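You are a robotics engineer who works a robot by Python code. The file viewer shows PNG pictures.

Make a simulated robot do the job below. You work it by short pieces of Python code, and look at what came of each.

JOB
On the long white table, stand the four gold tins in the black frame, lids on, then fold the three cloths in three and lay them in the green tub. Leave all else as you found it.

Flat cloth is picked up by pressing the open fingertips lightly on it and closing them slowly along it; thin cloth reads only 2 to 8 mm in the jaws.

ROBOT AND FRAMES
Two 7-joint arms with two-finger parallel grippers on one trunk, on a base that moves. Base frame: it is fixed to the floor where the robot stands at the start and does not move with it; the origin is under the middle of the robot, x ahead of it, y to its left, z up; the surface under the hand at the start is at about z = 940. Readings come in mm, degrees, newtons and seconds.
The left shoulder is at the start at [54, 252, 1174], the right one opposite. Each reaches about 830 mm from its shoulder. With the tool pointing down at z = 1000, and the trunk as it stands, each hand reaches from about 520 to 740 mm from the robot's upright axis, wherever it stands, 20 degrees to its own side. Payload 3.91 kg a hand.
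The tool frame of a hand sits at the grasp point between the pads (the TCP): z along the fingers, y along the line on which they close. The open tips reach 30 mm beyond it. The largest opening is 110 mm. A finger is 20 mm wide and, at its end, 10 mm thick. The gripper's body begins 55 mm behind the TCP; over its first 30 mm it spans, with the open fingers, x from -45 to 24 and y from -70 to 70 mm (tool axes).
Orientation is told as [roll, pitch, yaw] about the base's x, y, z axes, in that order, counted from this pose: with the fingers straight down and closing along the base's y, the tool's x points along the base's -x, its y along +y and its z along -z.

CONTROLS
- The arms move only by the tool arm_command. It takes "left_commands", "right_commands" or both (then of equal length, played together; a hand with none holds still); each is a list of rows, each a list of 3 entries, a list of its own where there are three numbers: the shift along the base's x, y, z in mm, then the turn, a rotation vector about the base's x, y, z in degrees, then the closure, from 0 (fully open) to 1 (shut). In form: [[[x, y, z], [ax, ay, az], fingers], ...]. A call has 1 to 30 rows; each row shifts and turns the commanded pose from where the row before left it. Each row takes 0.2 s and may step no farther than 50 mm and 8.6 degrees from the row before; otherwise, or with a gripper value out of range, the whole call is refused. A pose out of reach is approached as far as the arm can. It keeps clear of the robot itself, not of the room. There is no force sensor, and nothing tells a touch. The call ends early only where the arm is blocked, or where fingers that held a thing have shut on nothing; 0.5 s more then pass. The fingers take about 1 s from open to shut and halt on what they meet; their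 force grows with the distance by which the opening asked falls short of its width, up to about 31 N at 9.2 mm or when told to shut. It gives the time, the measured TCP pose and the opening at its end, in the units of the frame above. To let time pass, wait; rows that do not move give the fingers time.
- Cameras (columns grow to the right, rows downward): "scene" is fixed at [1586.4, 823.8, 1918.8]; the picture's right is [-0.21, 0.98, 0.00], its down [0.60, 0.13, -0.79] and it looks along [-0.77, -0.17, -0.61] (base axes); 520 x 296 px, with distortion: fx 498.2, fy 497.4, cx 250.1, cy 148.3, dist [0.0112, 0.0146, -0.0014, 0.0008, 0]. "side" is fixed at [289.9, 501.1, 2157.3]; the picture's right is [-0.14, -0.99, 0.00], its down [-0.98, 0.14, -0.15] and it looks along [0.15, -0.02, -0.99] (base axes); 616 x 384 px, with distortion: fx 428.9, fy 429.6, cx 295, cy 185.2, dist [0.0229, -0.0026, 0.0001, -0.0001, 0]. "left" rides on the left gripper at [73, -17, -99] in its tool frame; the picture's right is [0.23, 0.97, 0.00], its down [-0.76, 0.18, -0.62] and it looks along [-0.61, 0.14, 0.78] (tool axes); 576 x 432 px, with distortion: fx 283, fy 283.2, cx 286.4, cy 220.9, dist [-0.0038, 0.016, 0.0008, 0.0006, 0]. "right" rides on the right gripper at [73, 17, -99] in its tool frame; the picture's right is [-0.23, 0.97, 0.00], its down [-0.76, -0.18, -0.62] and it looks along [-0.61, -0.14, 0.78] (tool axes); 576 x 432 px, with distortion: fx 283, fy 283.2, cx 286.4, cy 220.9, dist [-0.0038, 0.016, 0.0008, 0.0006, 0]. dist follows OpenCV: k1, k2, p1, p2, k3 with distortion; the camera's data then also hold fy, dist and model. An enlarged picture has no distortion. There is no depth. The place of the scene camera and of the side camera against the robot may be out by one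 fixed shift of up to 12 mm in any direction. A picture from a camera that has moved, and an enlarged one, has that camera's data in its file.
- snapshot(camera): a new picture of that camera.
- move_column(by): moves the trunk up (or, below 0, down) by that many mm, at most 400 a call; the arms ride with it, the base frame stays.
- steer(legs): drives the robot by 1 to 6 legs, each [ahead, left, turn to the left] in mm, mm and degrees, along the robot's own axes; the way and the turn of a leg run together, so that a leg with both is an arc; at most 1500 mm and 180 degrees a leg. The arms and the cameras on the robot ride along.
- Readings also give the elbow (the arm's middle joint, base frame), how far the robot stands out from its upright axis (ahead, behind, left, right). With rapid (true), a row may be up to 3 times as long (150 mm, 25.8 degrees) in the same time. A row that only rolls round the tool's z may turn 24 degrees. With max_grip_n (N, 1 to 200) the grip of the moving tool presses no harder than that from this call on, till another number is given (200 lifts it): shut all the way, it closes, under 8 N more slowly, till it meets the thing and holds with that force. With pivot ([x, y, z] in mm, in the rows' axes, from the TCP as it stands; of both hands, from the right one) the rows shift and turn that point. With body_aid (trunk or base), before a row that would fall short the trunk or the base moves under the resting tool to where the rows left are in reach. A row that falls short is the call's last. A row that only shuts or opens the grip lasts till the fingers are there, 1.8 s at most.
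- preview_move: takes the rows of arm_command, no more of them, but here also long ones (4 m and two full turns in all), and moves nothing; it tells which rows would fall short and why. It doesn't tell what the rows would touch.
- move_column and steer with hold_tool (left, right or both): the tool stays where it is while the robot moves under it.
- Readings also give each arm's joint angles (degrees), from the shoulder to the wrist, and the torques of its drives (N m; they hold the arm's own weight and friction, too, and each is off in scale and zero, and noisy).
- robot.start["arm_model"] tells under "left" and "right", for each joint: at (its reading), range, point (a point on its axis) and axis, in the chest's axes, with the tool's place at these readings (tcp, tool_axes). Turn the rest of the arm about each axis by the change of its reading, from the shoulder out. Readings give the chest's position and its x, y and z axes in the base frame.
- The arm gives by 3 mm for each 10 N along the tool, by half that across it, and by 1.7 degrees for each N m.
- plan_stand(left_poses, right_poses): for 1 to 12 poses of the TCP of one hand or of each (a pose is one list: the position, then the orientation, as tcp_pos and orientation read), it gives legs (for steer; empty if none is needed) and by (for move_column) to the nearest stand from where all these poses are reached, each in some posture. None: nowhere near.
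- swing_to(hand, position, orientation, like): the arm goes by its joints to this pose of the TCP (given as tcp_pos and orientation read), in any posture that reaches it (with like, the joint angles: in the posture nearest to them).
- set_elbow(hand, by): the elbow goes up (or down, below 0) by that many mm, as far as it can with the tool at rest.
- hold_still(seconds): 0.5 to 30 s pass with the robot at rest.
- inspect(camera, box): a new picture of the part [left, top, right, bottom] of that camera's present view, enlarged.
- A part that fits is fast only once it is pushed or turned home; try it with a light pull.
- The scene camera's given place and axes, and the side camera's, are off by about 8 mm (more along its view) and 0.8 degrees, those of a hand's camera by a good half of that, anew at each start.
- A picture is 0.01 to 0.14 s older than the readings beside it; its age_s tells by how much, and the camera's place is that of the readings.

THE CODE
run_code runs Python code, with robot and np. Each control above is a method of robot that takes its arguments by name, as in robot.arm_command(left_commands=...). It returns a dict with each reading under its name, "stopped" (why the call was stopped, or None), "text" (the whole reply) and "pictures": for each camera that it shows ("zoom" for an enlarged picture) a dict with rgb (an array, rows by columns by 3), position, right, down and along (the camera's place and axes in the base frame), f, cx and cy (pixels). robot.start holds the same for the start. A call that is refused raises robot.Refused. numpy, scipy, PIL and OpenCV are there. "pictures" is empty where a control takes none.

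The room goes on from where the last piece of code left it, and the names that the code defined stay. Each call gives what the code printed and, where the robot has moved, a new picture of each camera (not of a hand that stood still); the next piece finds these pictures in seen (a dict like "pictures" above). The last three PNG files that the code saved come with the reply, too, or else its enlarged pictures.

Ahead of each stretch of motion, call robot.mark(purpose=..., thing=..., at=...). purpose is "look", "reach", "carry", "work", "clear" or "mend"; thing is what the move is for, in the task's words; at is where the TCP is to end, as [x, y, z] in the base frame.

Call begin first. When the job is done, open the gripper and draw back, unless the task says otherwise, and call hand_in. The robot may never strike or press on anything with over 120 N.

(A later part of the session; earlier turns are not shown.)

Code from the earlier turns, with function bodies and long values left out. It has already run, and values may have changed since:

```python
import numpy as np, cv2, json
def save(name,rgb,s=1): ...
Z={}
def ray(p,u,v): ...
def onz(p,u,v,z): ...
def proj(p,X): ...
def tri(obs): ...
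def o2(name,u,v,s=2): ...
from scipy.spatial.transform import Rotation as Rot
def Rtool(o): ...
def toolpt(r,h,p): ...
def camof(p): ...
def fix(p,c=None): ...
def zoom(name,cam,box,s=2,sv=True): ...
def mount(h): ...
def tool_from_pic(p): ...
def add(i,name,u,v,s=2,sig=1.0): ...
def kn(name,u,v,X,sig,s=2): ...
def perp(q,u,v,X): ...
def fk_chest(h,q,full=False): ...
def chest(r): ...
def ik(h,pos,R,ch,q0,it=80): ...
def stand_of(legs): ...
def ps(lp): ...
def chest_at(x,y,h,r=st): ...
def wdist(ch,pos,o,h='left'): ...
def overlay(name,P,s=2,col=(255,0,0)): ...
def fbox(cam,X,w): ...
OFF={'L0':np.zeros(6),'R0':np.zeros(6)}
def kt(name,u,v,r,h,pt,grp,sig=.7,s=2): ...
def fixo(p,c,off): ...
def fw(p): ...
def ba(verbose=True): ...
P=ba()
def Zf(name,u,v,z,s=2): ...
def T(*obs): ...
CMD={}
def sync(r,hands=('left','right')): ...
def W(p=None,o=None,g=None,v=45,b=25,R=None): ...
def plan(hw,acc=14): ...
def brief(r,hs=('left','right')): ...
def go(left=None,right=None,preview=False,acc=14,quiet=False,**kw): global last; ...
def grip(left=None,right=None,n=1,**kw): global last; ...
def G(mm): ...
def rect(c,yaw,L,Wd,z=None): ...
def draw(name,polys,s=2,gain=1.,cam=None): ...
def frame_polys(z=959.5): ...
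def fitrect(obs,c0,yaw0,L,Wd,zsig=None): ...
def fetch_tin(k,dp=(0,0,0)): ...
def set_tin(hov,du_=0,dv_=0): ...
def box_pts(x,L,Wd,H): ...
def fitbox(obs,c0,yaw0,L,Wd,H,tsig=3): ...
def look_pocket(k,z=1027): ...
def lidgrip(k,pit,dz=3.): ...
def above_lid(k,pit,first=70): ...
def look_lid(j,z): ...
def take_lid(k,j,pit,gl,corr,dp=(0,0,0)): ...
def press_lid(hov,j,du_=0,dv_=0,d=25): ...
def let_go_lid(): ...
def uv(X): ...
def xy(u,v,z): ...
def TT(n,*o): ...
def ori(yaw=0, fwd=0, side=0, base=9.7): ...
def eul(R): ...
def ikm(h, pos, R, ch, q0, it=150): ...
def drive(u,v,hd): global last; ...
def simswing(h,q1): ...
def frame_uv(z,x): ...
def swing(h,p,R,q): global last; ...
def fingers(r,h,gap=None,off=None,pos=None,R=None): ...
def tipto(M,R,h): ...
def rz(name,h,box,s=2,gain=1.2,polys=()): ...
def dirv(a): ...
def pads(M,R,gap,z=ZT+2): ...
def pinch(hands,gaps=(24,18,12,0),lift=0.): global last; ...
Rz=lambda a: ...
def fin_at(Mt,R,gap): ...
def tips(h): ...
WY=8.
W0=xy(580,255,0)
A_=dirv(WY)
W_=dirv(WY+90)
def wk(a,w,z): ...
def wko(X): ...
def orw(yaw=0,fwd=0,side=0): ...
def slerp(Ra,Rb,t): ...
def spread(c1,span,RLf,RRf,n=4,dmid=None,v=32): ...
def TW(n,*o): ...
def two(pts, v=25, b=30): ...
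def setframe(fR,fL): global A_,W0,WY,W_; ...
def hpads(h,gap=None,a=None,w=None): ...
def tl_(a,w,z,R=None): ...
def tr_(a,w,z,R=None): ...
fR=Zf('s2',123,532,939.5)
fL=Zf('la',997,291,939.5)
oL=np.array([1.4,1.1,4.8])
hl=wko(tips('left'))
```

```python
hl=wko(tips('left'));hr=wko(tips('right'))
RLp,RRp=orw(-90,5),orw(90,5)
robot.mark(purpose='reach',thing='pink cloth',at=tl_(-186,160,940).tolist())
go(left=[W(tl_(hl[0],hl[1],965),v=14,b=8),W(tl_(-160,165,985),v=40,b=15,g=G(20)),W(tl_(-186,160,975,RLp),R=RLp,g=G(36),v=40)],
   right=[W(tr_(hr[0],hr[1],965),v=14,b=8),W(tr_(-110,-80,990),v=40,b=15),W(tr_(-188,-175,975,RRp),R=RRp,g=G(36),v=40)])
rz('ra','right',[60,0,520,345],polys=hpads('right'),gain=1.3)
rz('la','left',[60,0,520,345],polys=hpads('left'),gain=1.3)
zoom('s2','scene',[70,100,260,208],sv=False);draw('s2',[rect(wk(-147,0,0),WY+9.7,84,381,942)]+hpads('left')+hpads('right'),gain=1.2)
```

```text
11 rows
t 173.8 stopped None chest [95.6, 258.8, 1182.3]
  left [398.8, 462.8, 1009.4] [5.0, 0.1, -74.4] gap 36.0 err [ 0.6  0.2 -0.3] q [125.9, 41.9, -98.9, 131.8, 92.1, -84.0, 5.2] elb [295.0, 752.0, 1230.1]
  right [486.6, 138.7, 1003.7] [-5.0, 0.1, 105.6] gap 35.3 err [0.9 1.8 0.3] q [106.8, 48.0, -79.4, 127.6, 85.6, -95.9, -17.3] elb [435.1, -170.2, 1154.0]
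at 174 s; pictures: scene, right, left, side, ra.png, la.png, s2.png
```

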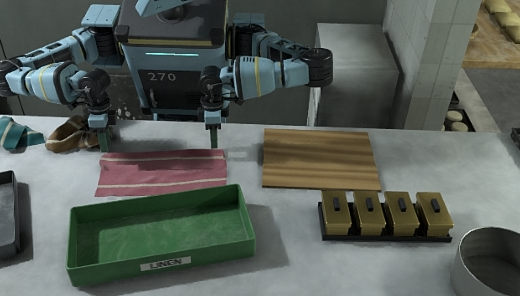

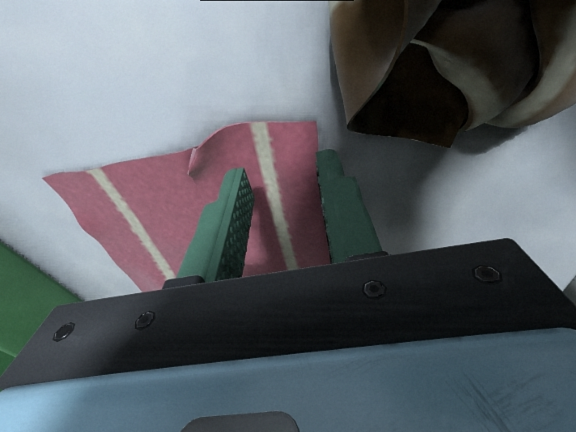

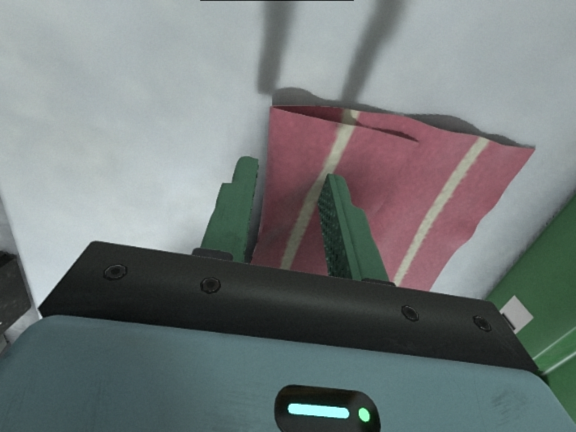

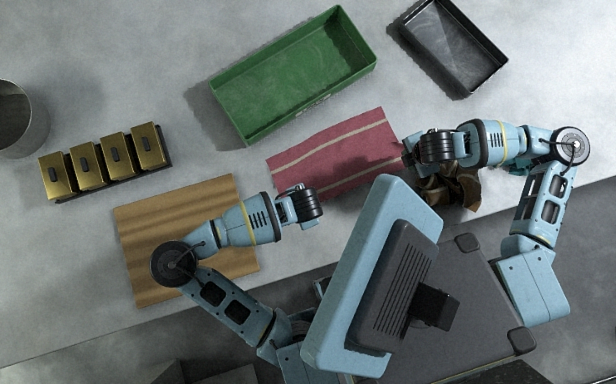

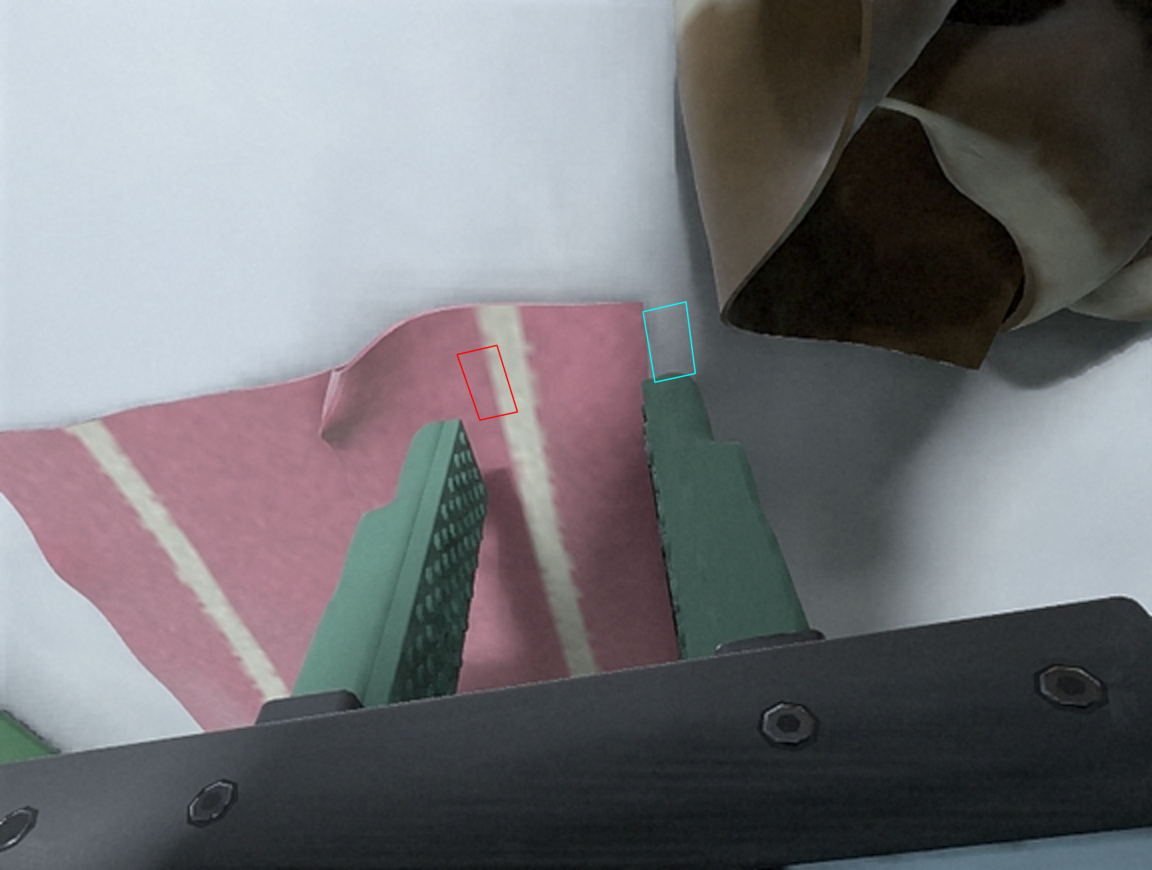

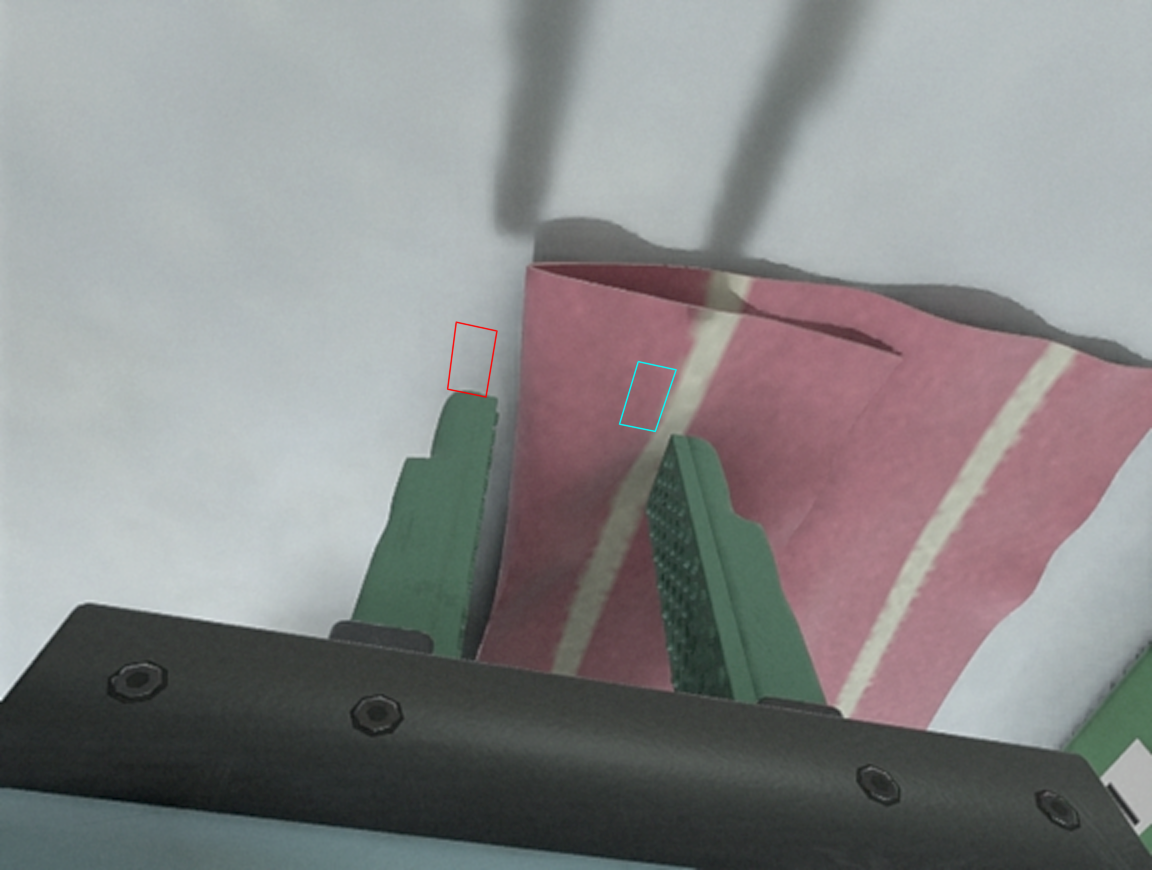

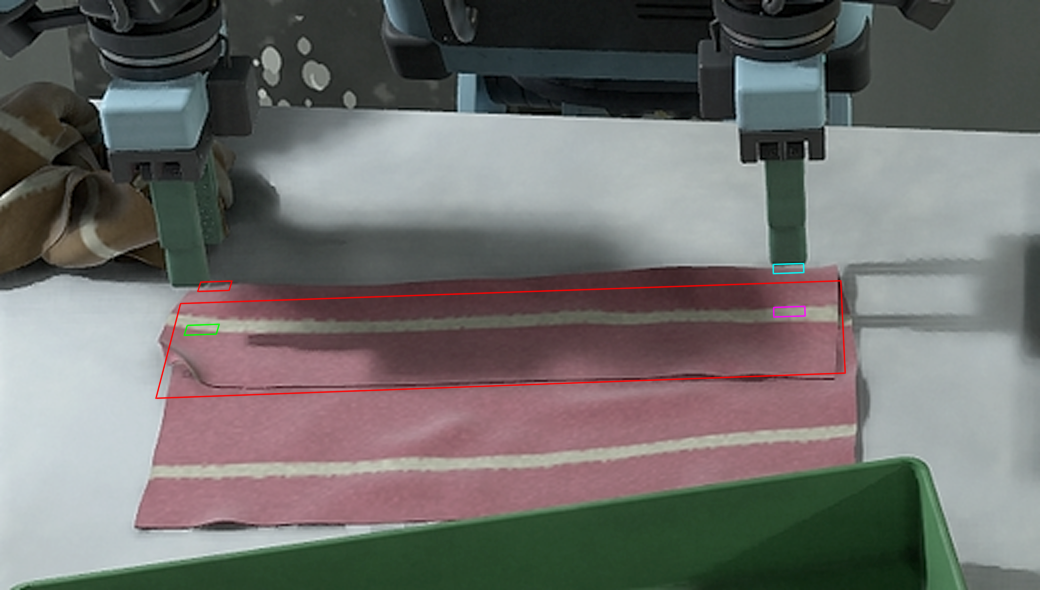

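```python
import inspect as _i
for c in ['scene','side','left','right']:
    r=robot.snapshot(camera=c)
    from PIL import Image
    Image.fromarray(r['pictures'][c]['rgb']).save(f'now_{c}.png')
print(r['text'][:1500])
```

```text
taken
at 174 s; pictures: now_side.png, now_left.png, now_right.png
```

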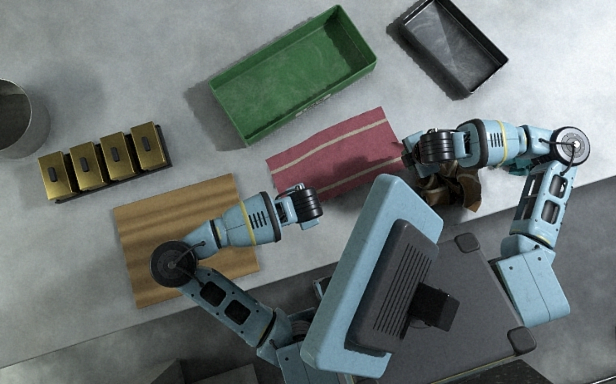

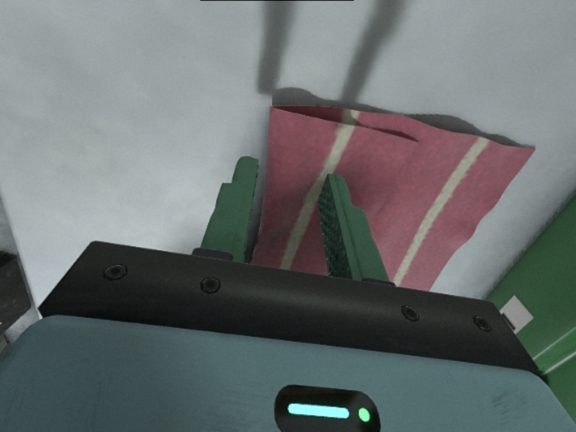

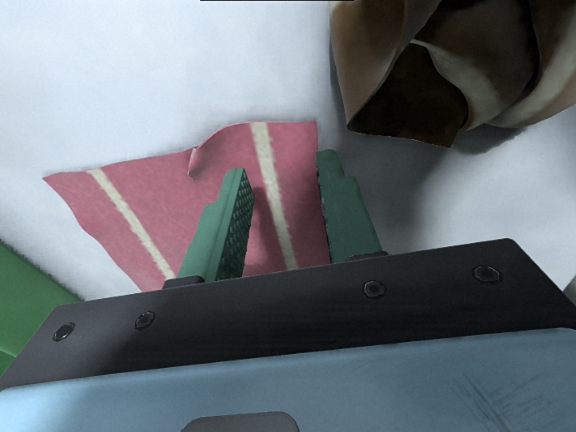

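```python
RLp=orw(-90,3);RRp=orw(90,3)
robot.mark(purpose='reach',thing='pink cloth',at=tr_(-191,-168,937,RRp).tolist())
wl,wr=two([(-186,164,955,RLp,-191,-168,955,RRp,14),(-186,164,937,RLp,-191,-168,937,RRp,8)],b=5)
go(left=wl,right=wr)
rz('a','left',[150,60,450,285]);rz('b','right',[140,60,440,285])
```

```text
4 rows
t 175.1 stopped None chest [95.4, 259.2, 1181.1]
  left [398.7, 466.7, 973.1] [3.4, 0.2, -74.4] gap 36.0 err [0.6 0.  1.3] q [121.6, 42.3, -101.5, 131.1, 87.8, -82.0, 4.4] elb [297.1, 755.0, 1206.8]
  right [482.6, 144.6, 968.8] [-3.2, -0.1, 105.6] gap 35.3 err [0.7 1.5 3.3] q [104.4, 47.0, -83.2, 126.7, 82.6, -93.0, -16.9] elb [437.1, -164.1, 1139.9]
at 175 s; pictures: scene, right, left, side, a.png, b.png
```

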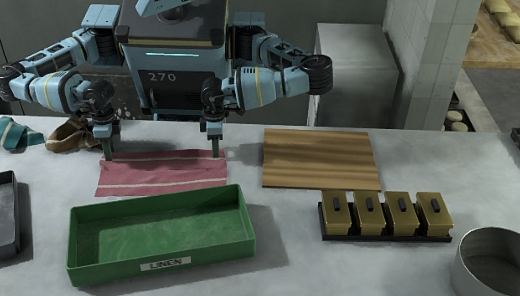

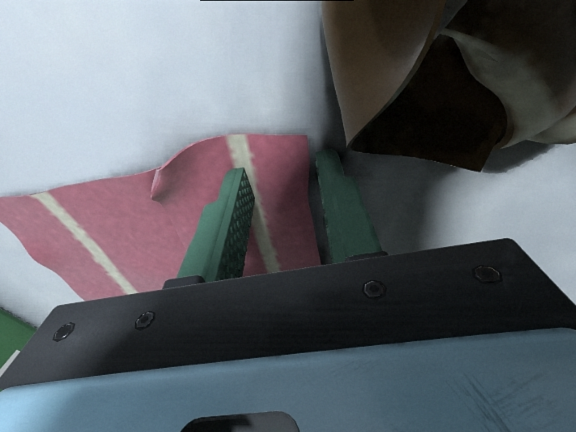

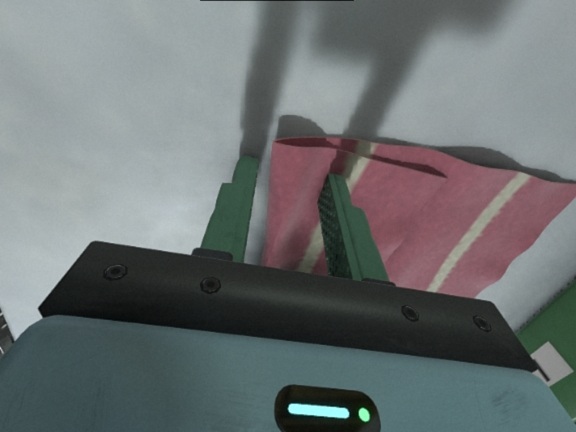

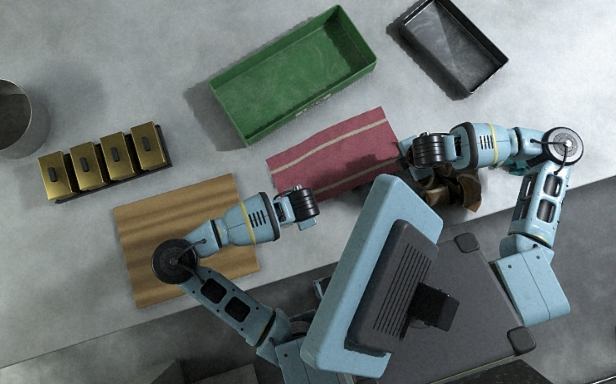

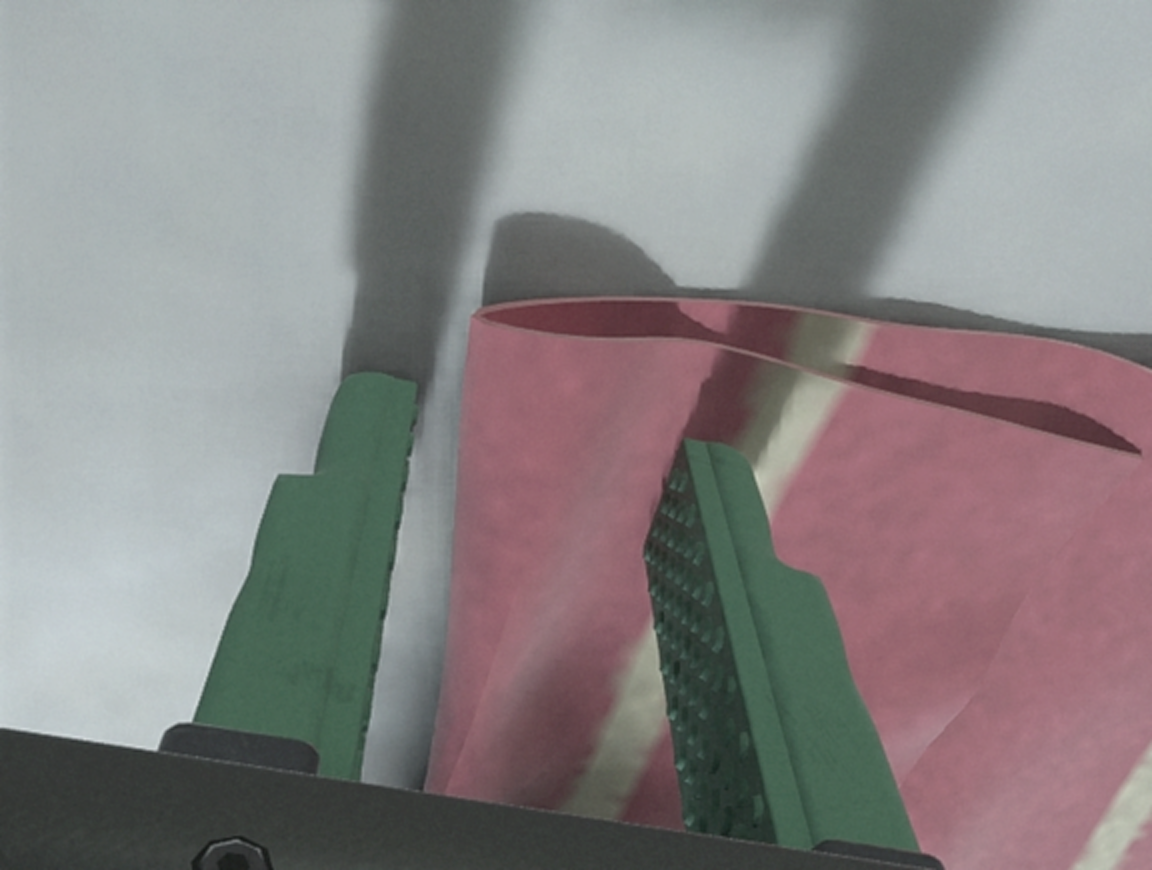

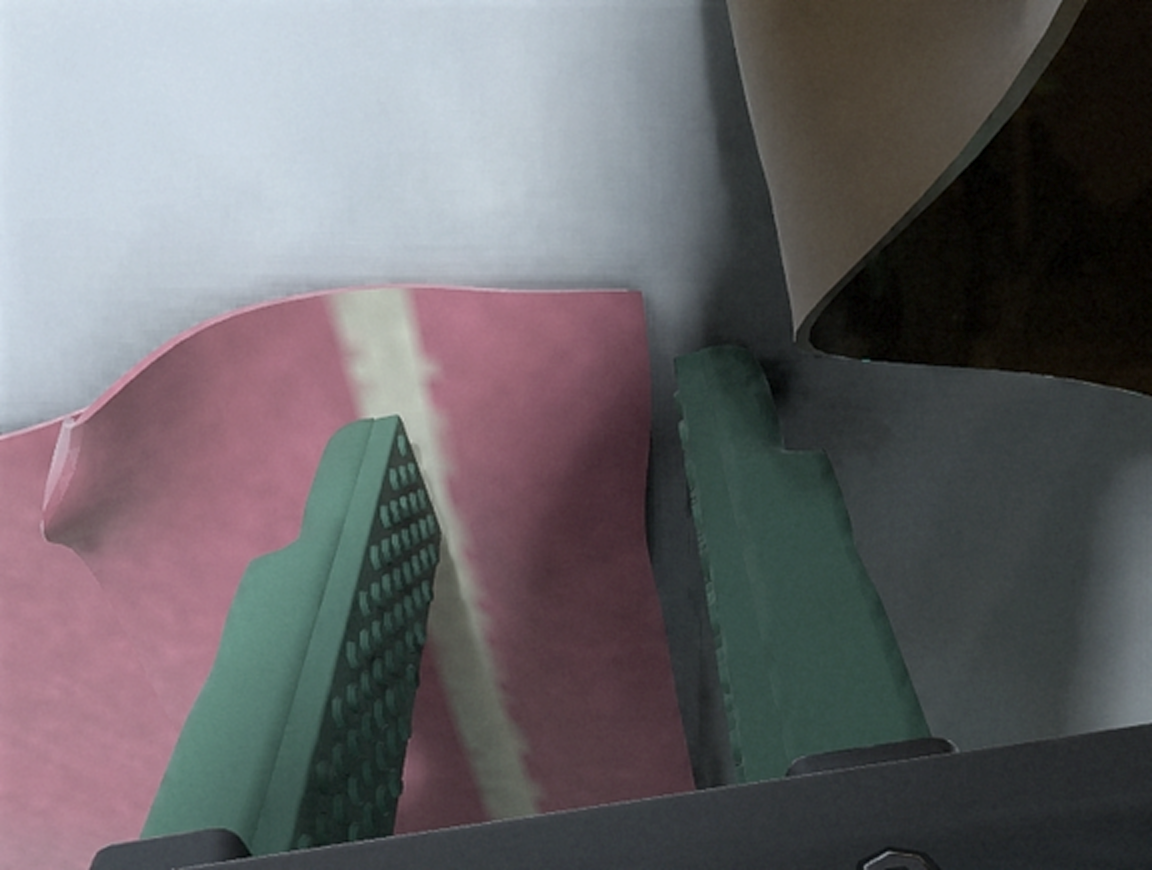

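```python
robot.mark(purpose='work',thing='pink cloth',at=CMD['right'][0].tolist())
gaps=(30,24,18,12,0)
last=robot.arm_command(left_commands=[[[0,0,-0.8 if i==0 else 0],[0,0,0],float(G(x))] for i,x in enumerate(gaps)],right_commands=[[[0,0,0.5 if i==0 else 0],[0,0,0],float(G(x))] for i,x in enumerate(gaps)])
CMD['left'][0]=CMD['left'][0]+[0,0,-.8];CMD['right'][0]=CMD['right'][0]+[0,0,.5];CMD['left'][2]=CMD['right'][2]=G(0);brief(last,['left','right'])
rz('a','left',[150,60,450,285]);rz('b','right',[140,60,440,285])
```

```text
t 186.4 stopped None chest [95.3, 259.0, 1181.0]
  left [398.9, 466.2, 974.0] [3.2, -0.1, -74.4] gap 4.2 err [ 0.8 -0.5  3. ] q [121.5, 42.5, -101.2, 130.9, 88.0, -82.0, 4.1] elb [297.1, 755.0, 1206.8]
  right [482.6, 145.4, 969.3] [-3.5, 0.0, 105.4] gap 4.2 err [0.7 2.3 3.3] q [104.4, 46.8, -83.1, 126.8, 82.3, -93.1, -16.3] elb [438.0, -163.1, 1138.8]
at 186 s; pictures: scene, right, left, side, a.png, b.png
```

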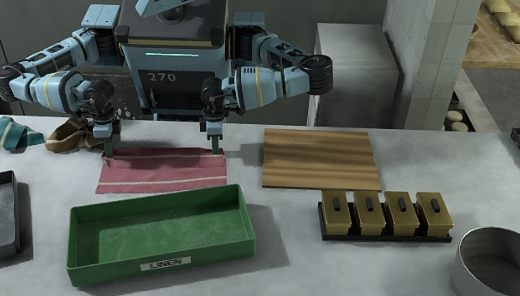

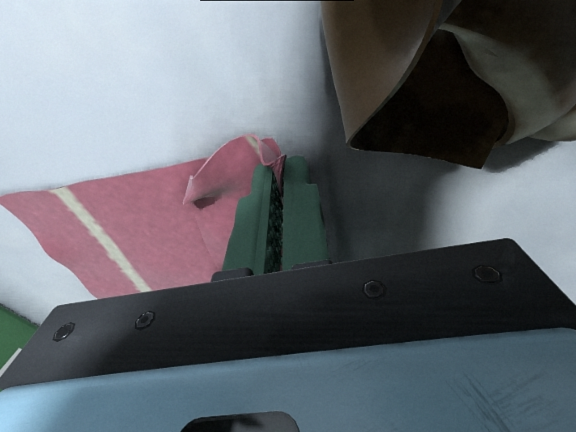

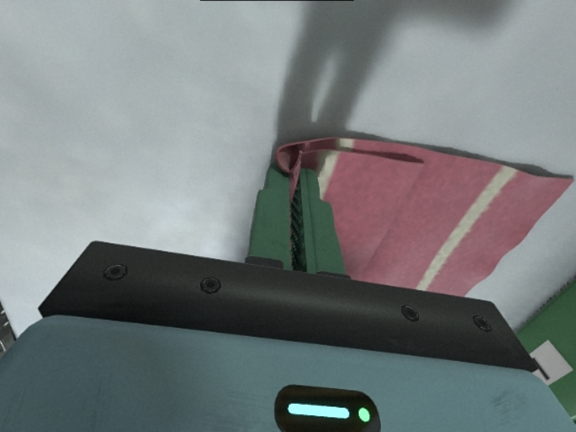

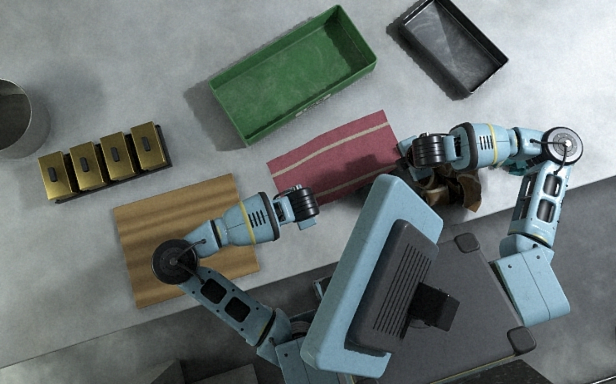

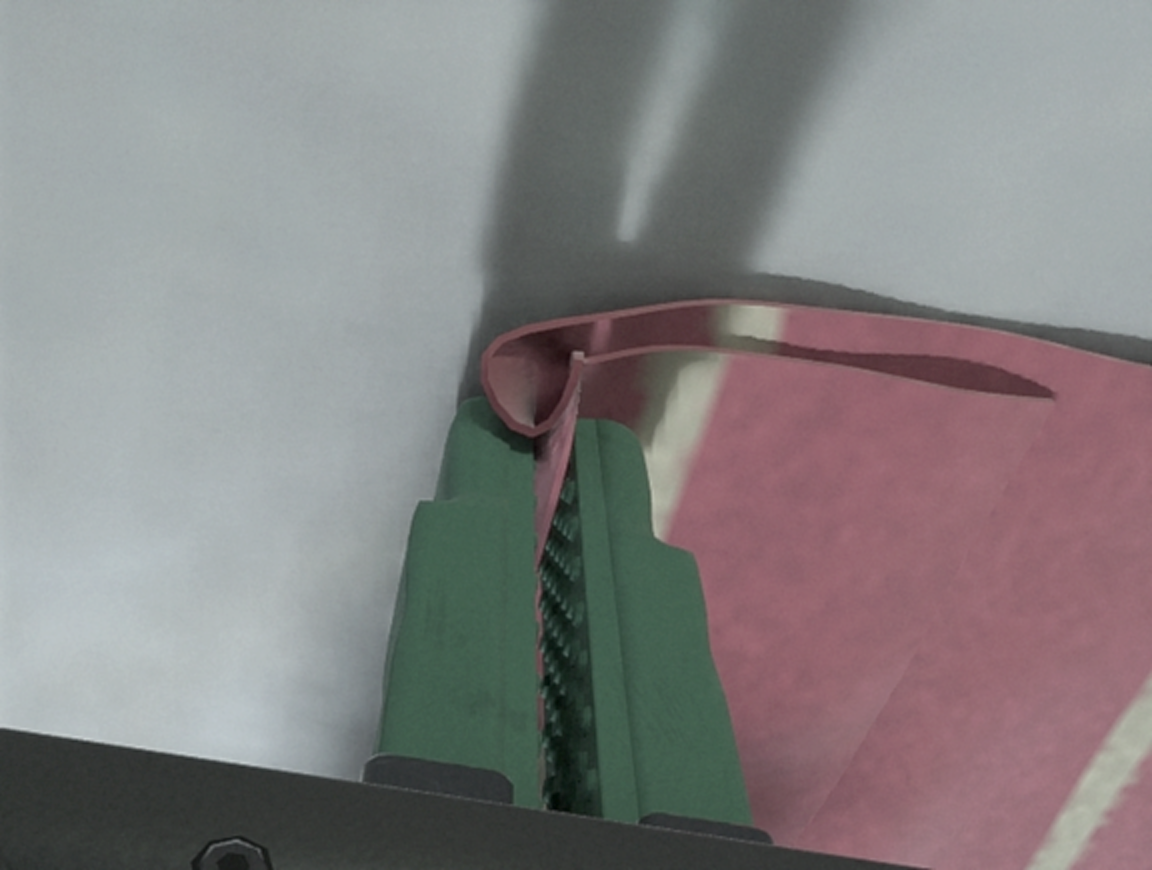

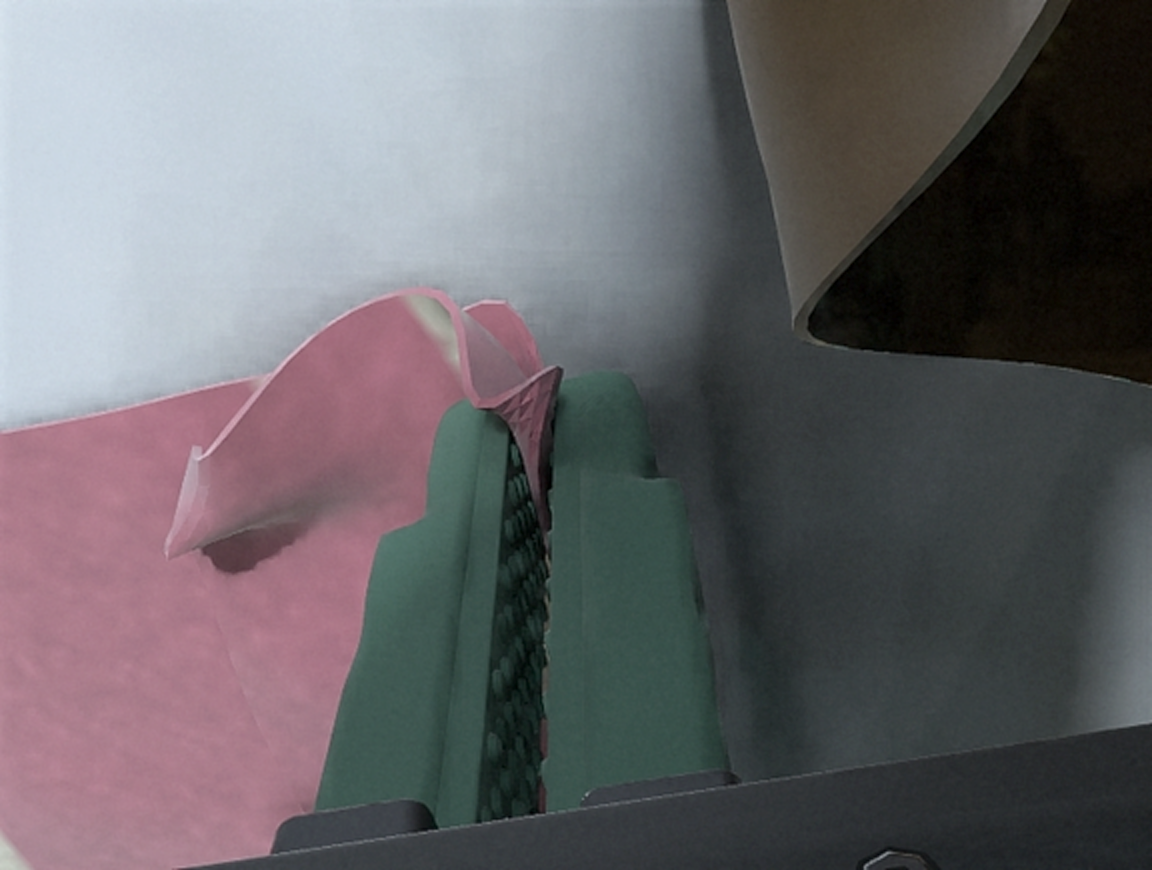

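```python
print(last['text'])
print({k:np.round(v,1) for k,v in P.items() if 'tub' in k})
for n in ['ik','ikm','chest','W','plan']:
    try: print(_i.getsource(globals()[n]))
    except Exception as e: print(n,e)
TC=np.mean([P[f'tub{i}'] for i in range(4)],0);print(TC,uv(TC))
zoom('a','side',fbox('side',TC,240));zoom('b','scene',fbox('scene',TC,230))
```

```text
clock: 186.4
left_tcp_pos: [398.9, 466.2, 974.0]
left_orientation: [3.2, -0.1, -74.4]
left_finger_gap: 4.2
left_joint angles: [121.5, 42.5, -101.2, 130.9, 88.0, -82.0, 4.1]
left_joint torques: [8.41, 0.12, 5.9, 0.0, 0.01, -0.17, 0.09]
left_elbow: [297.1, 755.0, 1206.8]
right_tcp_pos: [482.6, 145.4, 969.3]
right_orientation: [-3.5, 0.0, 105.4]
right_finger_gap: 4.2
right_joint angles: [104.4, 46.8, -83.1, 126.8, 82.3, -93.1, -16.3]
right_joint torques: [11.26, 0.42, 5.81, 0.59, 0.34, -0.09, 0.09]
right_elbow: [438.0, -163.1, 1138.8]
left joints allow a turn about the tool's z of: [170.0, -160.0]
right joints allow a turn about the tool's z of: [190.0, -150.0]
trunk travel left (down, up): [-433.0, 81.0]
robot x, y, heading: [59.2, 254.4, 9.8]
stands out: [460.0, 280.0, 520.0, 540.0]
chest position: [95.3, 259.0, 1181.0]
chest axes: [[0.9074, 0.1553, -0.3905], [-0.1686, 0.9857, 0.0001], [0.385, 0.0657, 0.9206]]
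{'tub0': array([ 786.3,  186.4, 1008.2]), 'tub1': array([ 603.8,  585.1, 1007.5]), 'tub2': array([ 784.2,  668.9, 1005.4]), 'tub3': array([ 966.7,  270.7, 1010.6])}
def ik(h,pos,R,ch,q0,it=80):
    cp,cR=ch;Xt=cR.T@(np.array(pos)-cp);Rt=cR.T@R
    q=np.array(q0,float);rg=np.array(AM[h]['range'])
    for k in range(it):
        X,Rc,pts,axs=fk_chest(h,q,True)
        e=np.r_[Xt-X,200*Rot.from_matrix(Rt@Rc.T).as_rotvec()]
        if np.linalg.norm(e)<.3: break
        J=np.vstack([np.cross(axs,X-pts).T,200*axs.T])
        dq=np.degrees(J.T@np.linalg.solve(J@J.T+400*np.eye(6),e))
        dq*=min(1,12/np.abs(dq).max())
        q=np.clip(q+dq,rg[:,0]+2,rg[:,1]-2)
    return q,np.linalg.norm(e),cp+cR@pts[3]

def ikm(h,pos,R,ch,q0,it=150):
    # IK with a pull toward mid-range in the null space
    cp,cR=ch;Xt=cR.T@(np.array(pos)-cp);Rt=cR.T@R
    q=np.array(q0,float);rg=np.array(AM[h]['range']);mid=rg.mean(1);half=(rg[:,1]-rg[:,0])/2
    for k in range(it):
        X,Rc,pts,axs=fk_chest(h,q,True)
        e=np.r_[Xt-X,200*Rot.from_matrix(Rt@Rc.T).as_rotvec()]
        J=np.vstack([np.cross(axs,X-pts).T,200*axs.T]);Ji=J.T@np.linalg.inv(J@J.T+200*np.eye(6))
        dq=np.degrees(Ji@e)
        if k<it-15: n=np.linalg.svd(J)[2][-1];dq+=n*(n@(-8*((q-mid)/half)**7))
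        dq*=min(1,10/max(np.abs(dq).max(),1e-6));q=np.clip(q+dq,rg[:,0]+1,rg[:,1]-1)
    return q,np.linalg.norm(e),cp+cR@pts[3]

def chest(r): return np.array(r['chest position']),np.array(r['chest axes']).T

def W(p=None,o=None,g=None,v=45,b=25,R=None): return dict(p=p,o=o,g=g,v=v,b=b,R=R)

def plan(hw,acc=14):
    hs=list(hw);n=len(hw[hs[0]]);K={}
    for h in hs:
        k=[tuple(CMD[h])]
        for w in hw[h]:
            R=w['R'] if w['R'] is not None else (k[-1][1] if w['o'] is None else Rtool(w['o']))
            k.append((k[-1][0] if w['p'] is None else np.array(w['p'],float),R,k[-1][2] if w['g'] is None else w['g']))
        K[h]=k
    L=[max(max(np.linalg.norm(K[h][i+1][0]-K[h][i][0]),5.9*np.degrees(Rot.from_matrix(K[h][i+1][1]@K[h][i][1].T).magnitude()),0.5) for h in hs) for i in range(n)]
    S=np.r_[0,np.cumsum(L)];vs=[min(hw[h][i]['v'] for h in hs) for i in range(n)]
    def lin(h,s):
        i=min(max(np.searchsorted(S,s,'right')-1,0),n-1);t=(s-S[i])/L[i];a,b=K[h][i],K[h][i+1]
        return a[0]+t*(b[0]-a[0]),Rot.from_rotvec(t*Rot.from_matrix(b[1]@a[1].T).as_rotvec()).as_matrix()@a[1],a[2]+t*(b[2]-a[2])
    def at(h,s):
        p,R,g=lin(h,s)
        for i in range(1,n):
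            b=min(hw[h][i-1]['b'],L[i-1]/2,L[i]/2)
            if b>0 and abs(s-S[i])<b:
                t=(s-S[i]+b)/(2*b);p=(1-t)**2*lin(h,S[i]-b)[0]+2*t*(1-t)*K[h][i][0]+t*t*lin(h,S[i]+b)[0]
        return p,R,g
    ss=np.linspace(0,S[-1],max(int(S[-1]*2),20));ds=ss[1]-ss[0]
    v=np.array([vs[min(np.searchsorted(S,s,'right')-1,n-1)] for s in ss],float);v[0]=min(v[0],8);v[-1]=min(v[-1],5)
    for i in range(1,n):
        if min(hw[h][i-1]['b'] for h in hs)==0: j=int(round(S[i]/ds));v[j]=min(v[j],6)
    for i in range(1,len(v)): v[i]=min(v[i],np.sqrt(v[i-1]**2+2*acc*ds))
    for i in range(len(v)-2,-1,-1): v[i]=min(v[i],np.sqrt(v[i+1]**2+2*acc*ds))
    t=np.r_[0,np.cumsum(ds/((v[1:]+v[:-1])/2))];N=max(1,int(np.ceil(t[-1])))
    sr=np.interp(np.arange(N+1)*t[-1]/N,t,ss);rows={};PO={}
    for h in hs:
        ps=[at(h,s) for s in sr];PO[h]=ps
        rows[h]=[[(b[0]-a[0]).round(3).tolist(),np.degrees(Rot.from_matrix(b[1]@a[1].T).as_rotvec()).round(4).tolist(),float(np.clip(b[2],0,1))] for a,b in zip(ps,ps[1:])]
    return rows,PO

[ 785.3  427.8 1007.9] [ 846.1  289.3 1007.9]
at 186 s; pictures: a.png, b.png
```

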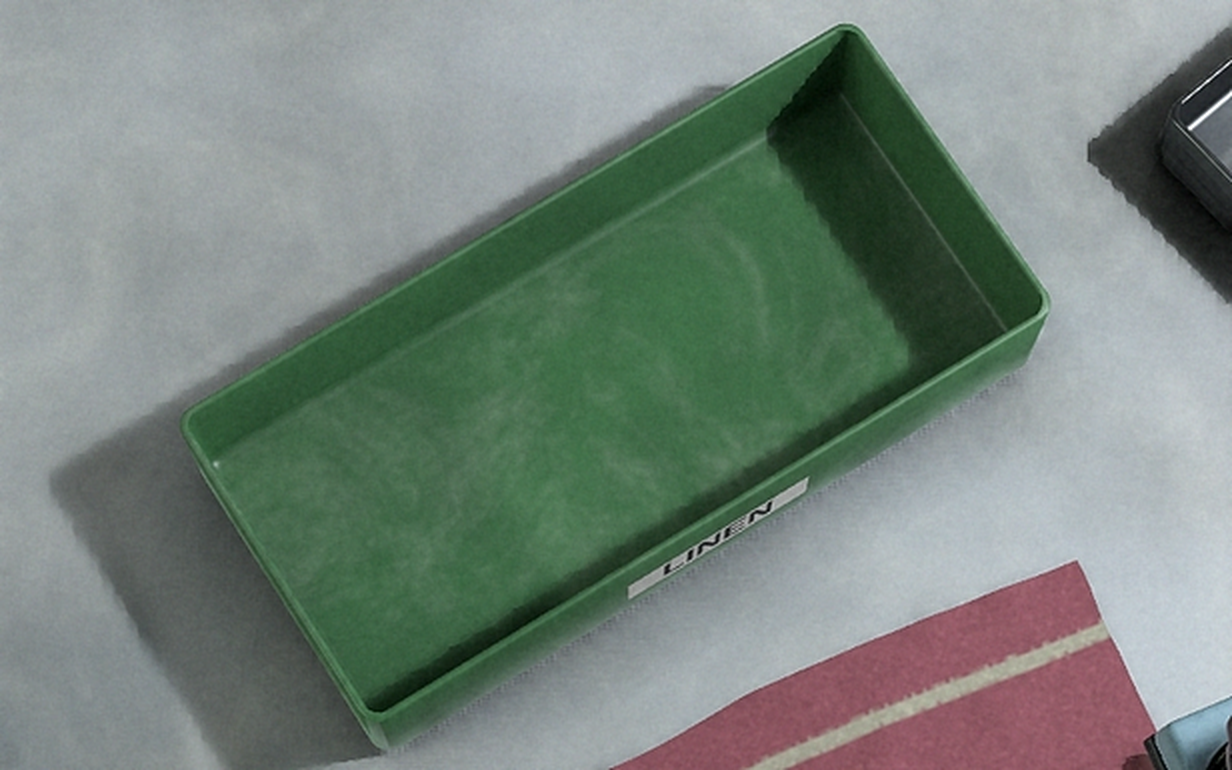

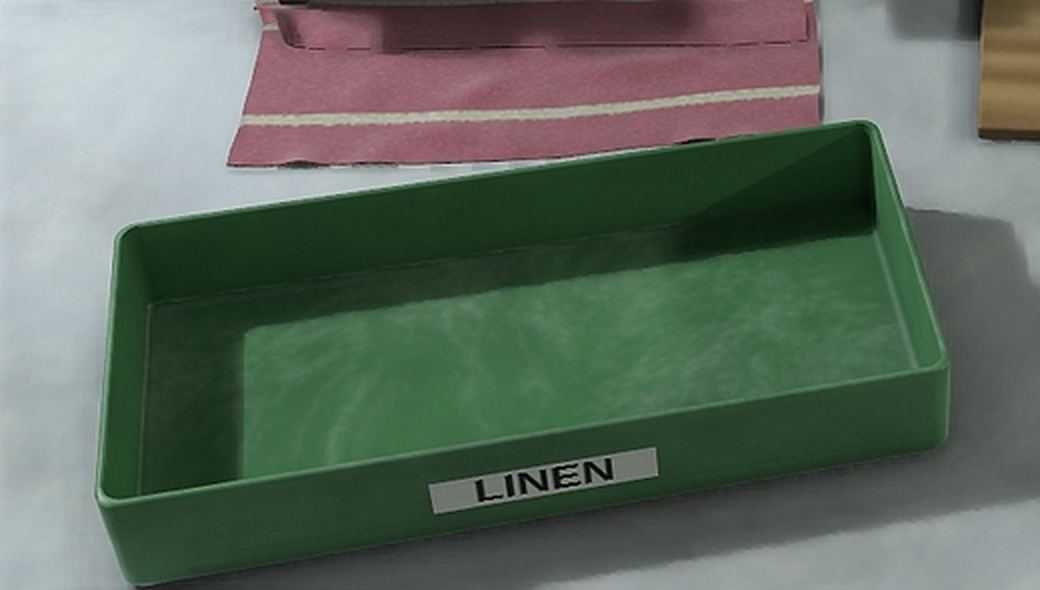

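```python
FR_pink=(W0.copy(),A_.copy(),W_.copy(),WY)
def useframe(F):
    global W0,A_,W_,WY
    W0,A_,W_,WY=F[0].copy(),F[1].copy(),F[2].copy(),F[3]
setframe((P['tub0']+P['tub3'])/2,(P['tub1']+P['tub2'])/2);FR_tub=(W0.copy(),A_.copy(),W_.copy(),WY)
print([wko(P[f'tub{i}']).round(1) for i in range(4)])
Z['a']['cam']
polys=[np.array([wk(a,w,z) for a,w in((-97,-216),(-97,216),(97,216),(97,-216))]) for z in (1008,940)]
draw('a',polys);draw('b',polys)
def chest_at(u,v,hd,r=None):
    r=r or last
    cp,cR=chest(r);x,y,h=r['robot x, y, heading'];Rr=Rot.from_euler('z',hd-h,degrees=True).as_matrix()
    return xy(u,v,0)+Rr@(cp-[x,y,0]),Rr@cR
def shw(h,p,R,ch):
    q,e,el=ikm(h,p,R,ch,last[h+'_joint angles'])
    X,Rc,pts,axs=fk_chest(h,q,True)
    return np.round(q).astype(int).tolist(),round(e,1),np.round(el).astype(int).tolist()
for (u,v,hd) in[(100,130,24.5),(130,130,24.5),(150,130,24.5)]:
    ch=chest_at(u,v,hd);print(u,v,hd,wko(xy(u,v,0)))
    for (a,z,f) in[(0,1200,25),(0,1110,20),(92,1018,25),(10,955,35),(-90,1020,0),(0,955,-10)]:
        print(' ',a,z,f,shw('left',tl_(a,166,z,orw(-90,f)),orw(-90,f),ch),shw('right',tr_(a,-166,z,orw(90,f)),orw(90,f),ch))
useframe(FR_pink)
```

```text
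frame [846.1 289.3   0. ] 14.909647754316236
[array([ -99.5, -219.8, 1008.2]), array([ -99.5,  218.6, 1007.5]), array([  99.5,  219.6, 1005.4]), array([  99.5, -218.4, 1010.6])]
100 130 24.5 [-762.   38.    0.]
  0 1200 25 ([133, -2, -85, 17, 83, -84, -70], np.float64(19.3), [330, 459, 1288]) ([132, -1, -76, 7, 75, -85, -82], np.float64(10.0), [514, 76, 1284])
  0 1110 20 ([125, -4, -84, 14, 81, -82, -72], np.float64(14.6), [343, 454, 1249]) ([125, 1, -80, 11, 79, -83, -80], np.float64(4.5), [516, 95, 1246])
  92 1018 25 ([116, -1, -94, 18, 85, -60, -69], np.float64(61.1), [348, 474, 1186]) ([114, -1, -80, 7, 76, -62, -82], np.float64(53.4), [532, 82, 1182])
  10 955 35 ([107, 12, -83, 50, 59, -63, -47], np.float64(0.0), [306, 571, 1142]) ([103, 21, -77, 56, 57, -64, -53], np.float64(0.0), [559, -17, 1127])
  -90 1020 0 ([120, 3, -93, 30, 96, -95, -63], np.float64(0.0), [329, 523, 1215]) ([121, 14, -95, 40, 97, -94, -65], np.float64(0.0), [551, 23, 1215])
  0 955 -10 ([114, -2, -95, 15, 97, -87, -73], np.float64(85.4), [349, 469, 1174]) ([113, -1, -84, 7, 85, -89, -83], np.float64(78.0), [533, 80, 1171])
130 130 24.5 [-733.    30.3    0. ]
  0 1200 25 ([133, 0, -83, 21, 82, -88, -69], np.float64(0.0), [348, 502, 1292]) ([132, 11, -83, 35, 82, -88, -67], np.float64(0.0), [560, 39, 1285])
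  0 1110 20 ([126, 5, -86, 32, 83, -86, -63], np.float64(0.0), [349, 534, 1249]) ([125, 14, -85, 40, 83, -86, -64], np.float64(0.0), [576, 29, 1243])
  92 1018 25 ([116, 0, -91, 18, 83, -64, -69], np.float64(36.5), [376, 482, 1191]) ([115, -2, -79, 7, 75, -65, -81], np.float64(30.4), [560, 91, 1187])
  10 955 35 ([107, 19, -84, 64, 57, -66, -40], np.float64(0.0), [313, 608, 1141]) ([103, 26, -79, 68, 55, -67, -45], np.float64(0.0), [591, -39, 1125])
  -90 1020 0 ([123, 13, -97, 51, 100, -93, -53], np.float64(0.0), [330, 580, 1226]) ([123, 21, -97, 56, 100, -92, -56], np.float64(0.0), [588, -10, 1223])
  0 955 -10 ([114, -1, -95, 16, 97, -90, -72], np.float64(62.8), [378, 478, 1175]) ([113, -1, -85, 7, 85, -92, -82], np.float64(56.7), [561, 89, 1172])
150 130 24.5 [-713.7   25.1    0. ]
  0 1200 25 ([134, 9, -87, 40, 85, -89, -59], np.float64(0.0), [345, 555, 1295]) ([133, 16, -86, 47, 85, -89, -60], np.float64(0.0), [587, 13, 1289])
  0 1110 20 ([127, 12, -89, 46, 85, -86, -56], np.float64(0.0), [349, 573, 1253]) ([126, 18, -88, 51, 85, -86, -57], np.float64(0.0), [601, 6, 1246])
  92 1018 25 ([116, 0, -88, 18, 80, -67, -70], np.float64(20.9), [396, 486, 1195]) ([116, -2, -77, 7, 73, -68, -81], np.float64(15.4), [578, 97, 1189])
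  10 955 35 ([107, 23, -85, 71, 56, -68, -36], np.float64(0.0), [319, 628, 1141]) ([103, 28, -80, 74, 54, -68, -41], np.float64(0.0), [611, -50, 1125])
  -90 1020 0 ([124, 18, -98, 60, 101, -92, -48], np.float64(0.0), [334, 604, 1231]) ([124, 24, -98, 64, 100, -91, -51], np.float64(0.0), [609, -24, 1227])
  0 955 -10 ([114, 0, -94, 17, 96, -92, -72], np.float64(47.6), [396, 486, 1176]) ([113, -2, -85, 7, 86, -94, -81], np.float64(42.7), [579, 95, 1172])
at 186 s; pictures: a.png, b.png
```

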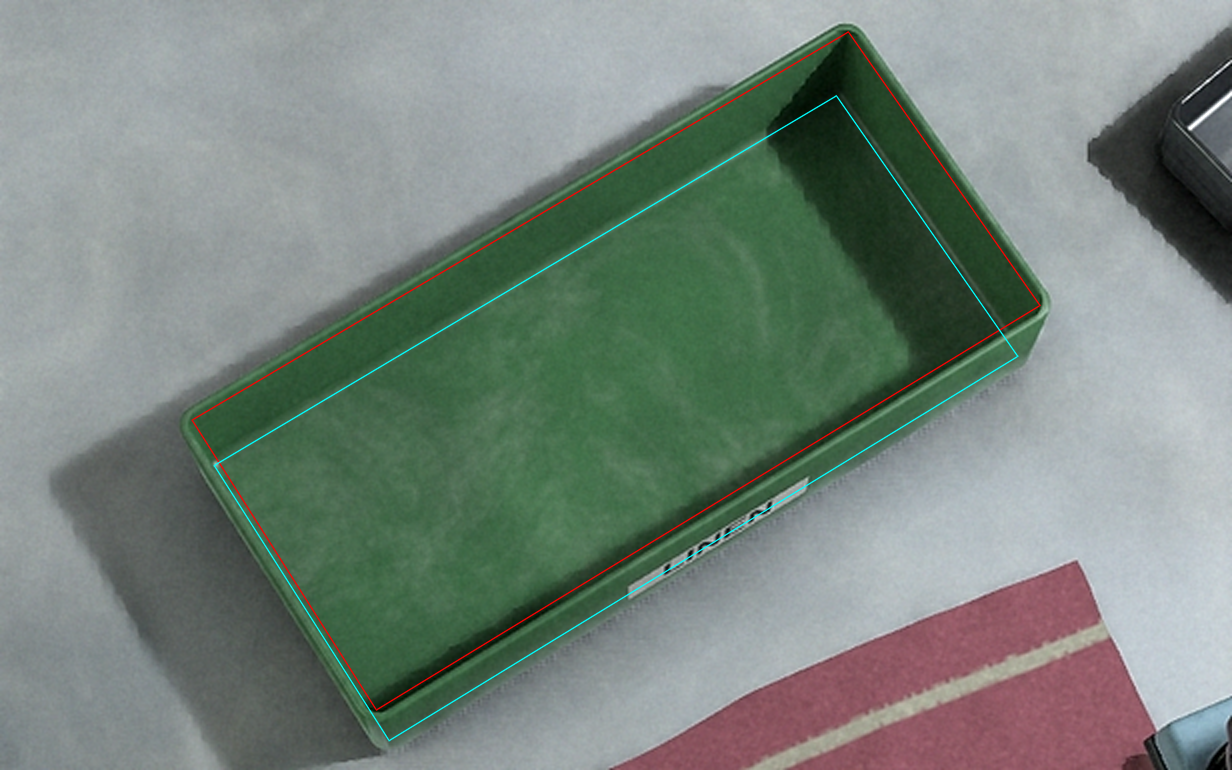

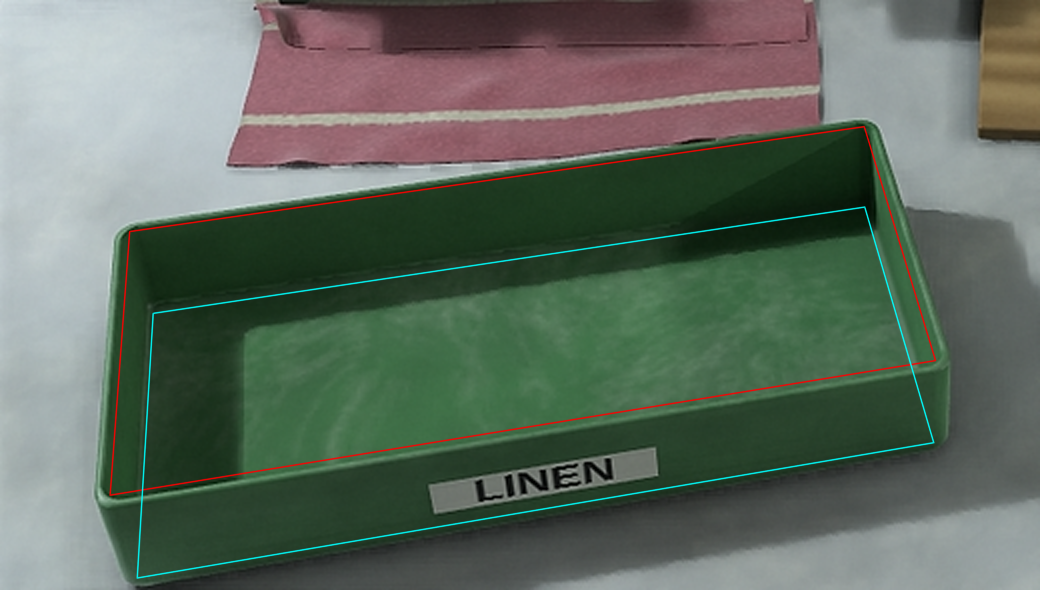

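```python
print(wko(tips('left')),wko(tips('right')))
def RLf(f): return orw(-90,f)
def RRf(f): return orw(90,f)
def both(pts,wL,wR,daL=0,daR=0,dzL=0,dzR=0,v=25,b=25):
    return two([(q[0]+daL,wL,q[1]+dzL,RLf(q[2]),q[0]+daR,wR,q[1]+dzR,RRf(q[2]))+tuple(q[3:]) for q in pts],v=v,b=b)
wl,wr=both([(-180,975,3,18),(-125,1075,8,30),(-60,1150,12,30),(-45,1215,15,30)],164,-168,daL=2,daR=-3)
robot.mark(purpose='carry',thing='pink cloth',at=wr[-1]['p'].tolist())
go(left=wl,right=wr)
zoom('a','scene',fbox('scene',wk(-45,0,1130),200))
```

```text
[-186.   164.   936.2] [-191.  -168.   937.5]
13 rows
t 189.6 stopped None chest [96.2, 259.0, 1181.9]
  left [530.3, 503.9, 1248.6] [15.2, 0.1, -74.5] gap 2.8 err [ 0.6 -0.2 -0.2] q [144.4, 33.6, -88.3, 92.8, 103.5, -101.4, -24.0] elb [290.9, 710.0, 1328.1]
  right [614.0, 182.0, 1242.7] [-15.1, 0.1, 105.7] gap 3.5 err [0.5 1.4 0.2] q [137.0, 31.6, -80.6, 87.1, 98.0, -103.2, -38.5] elb [448.9, -86.8, 1301.0]
at 190 s; pictures: scene, right, left, side, a.png
```

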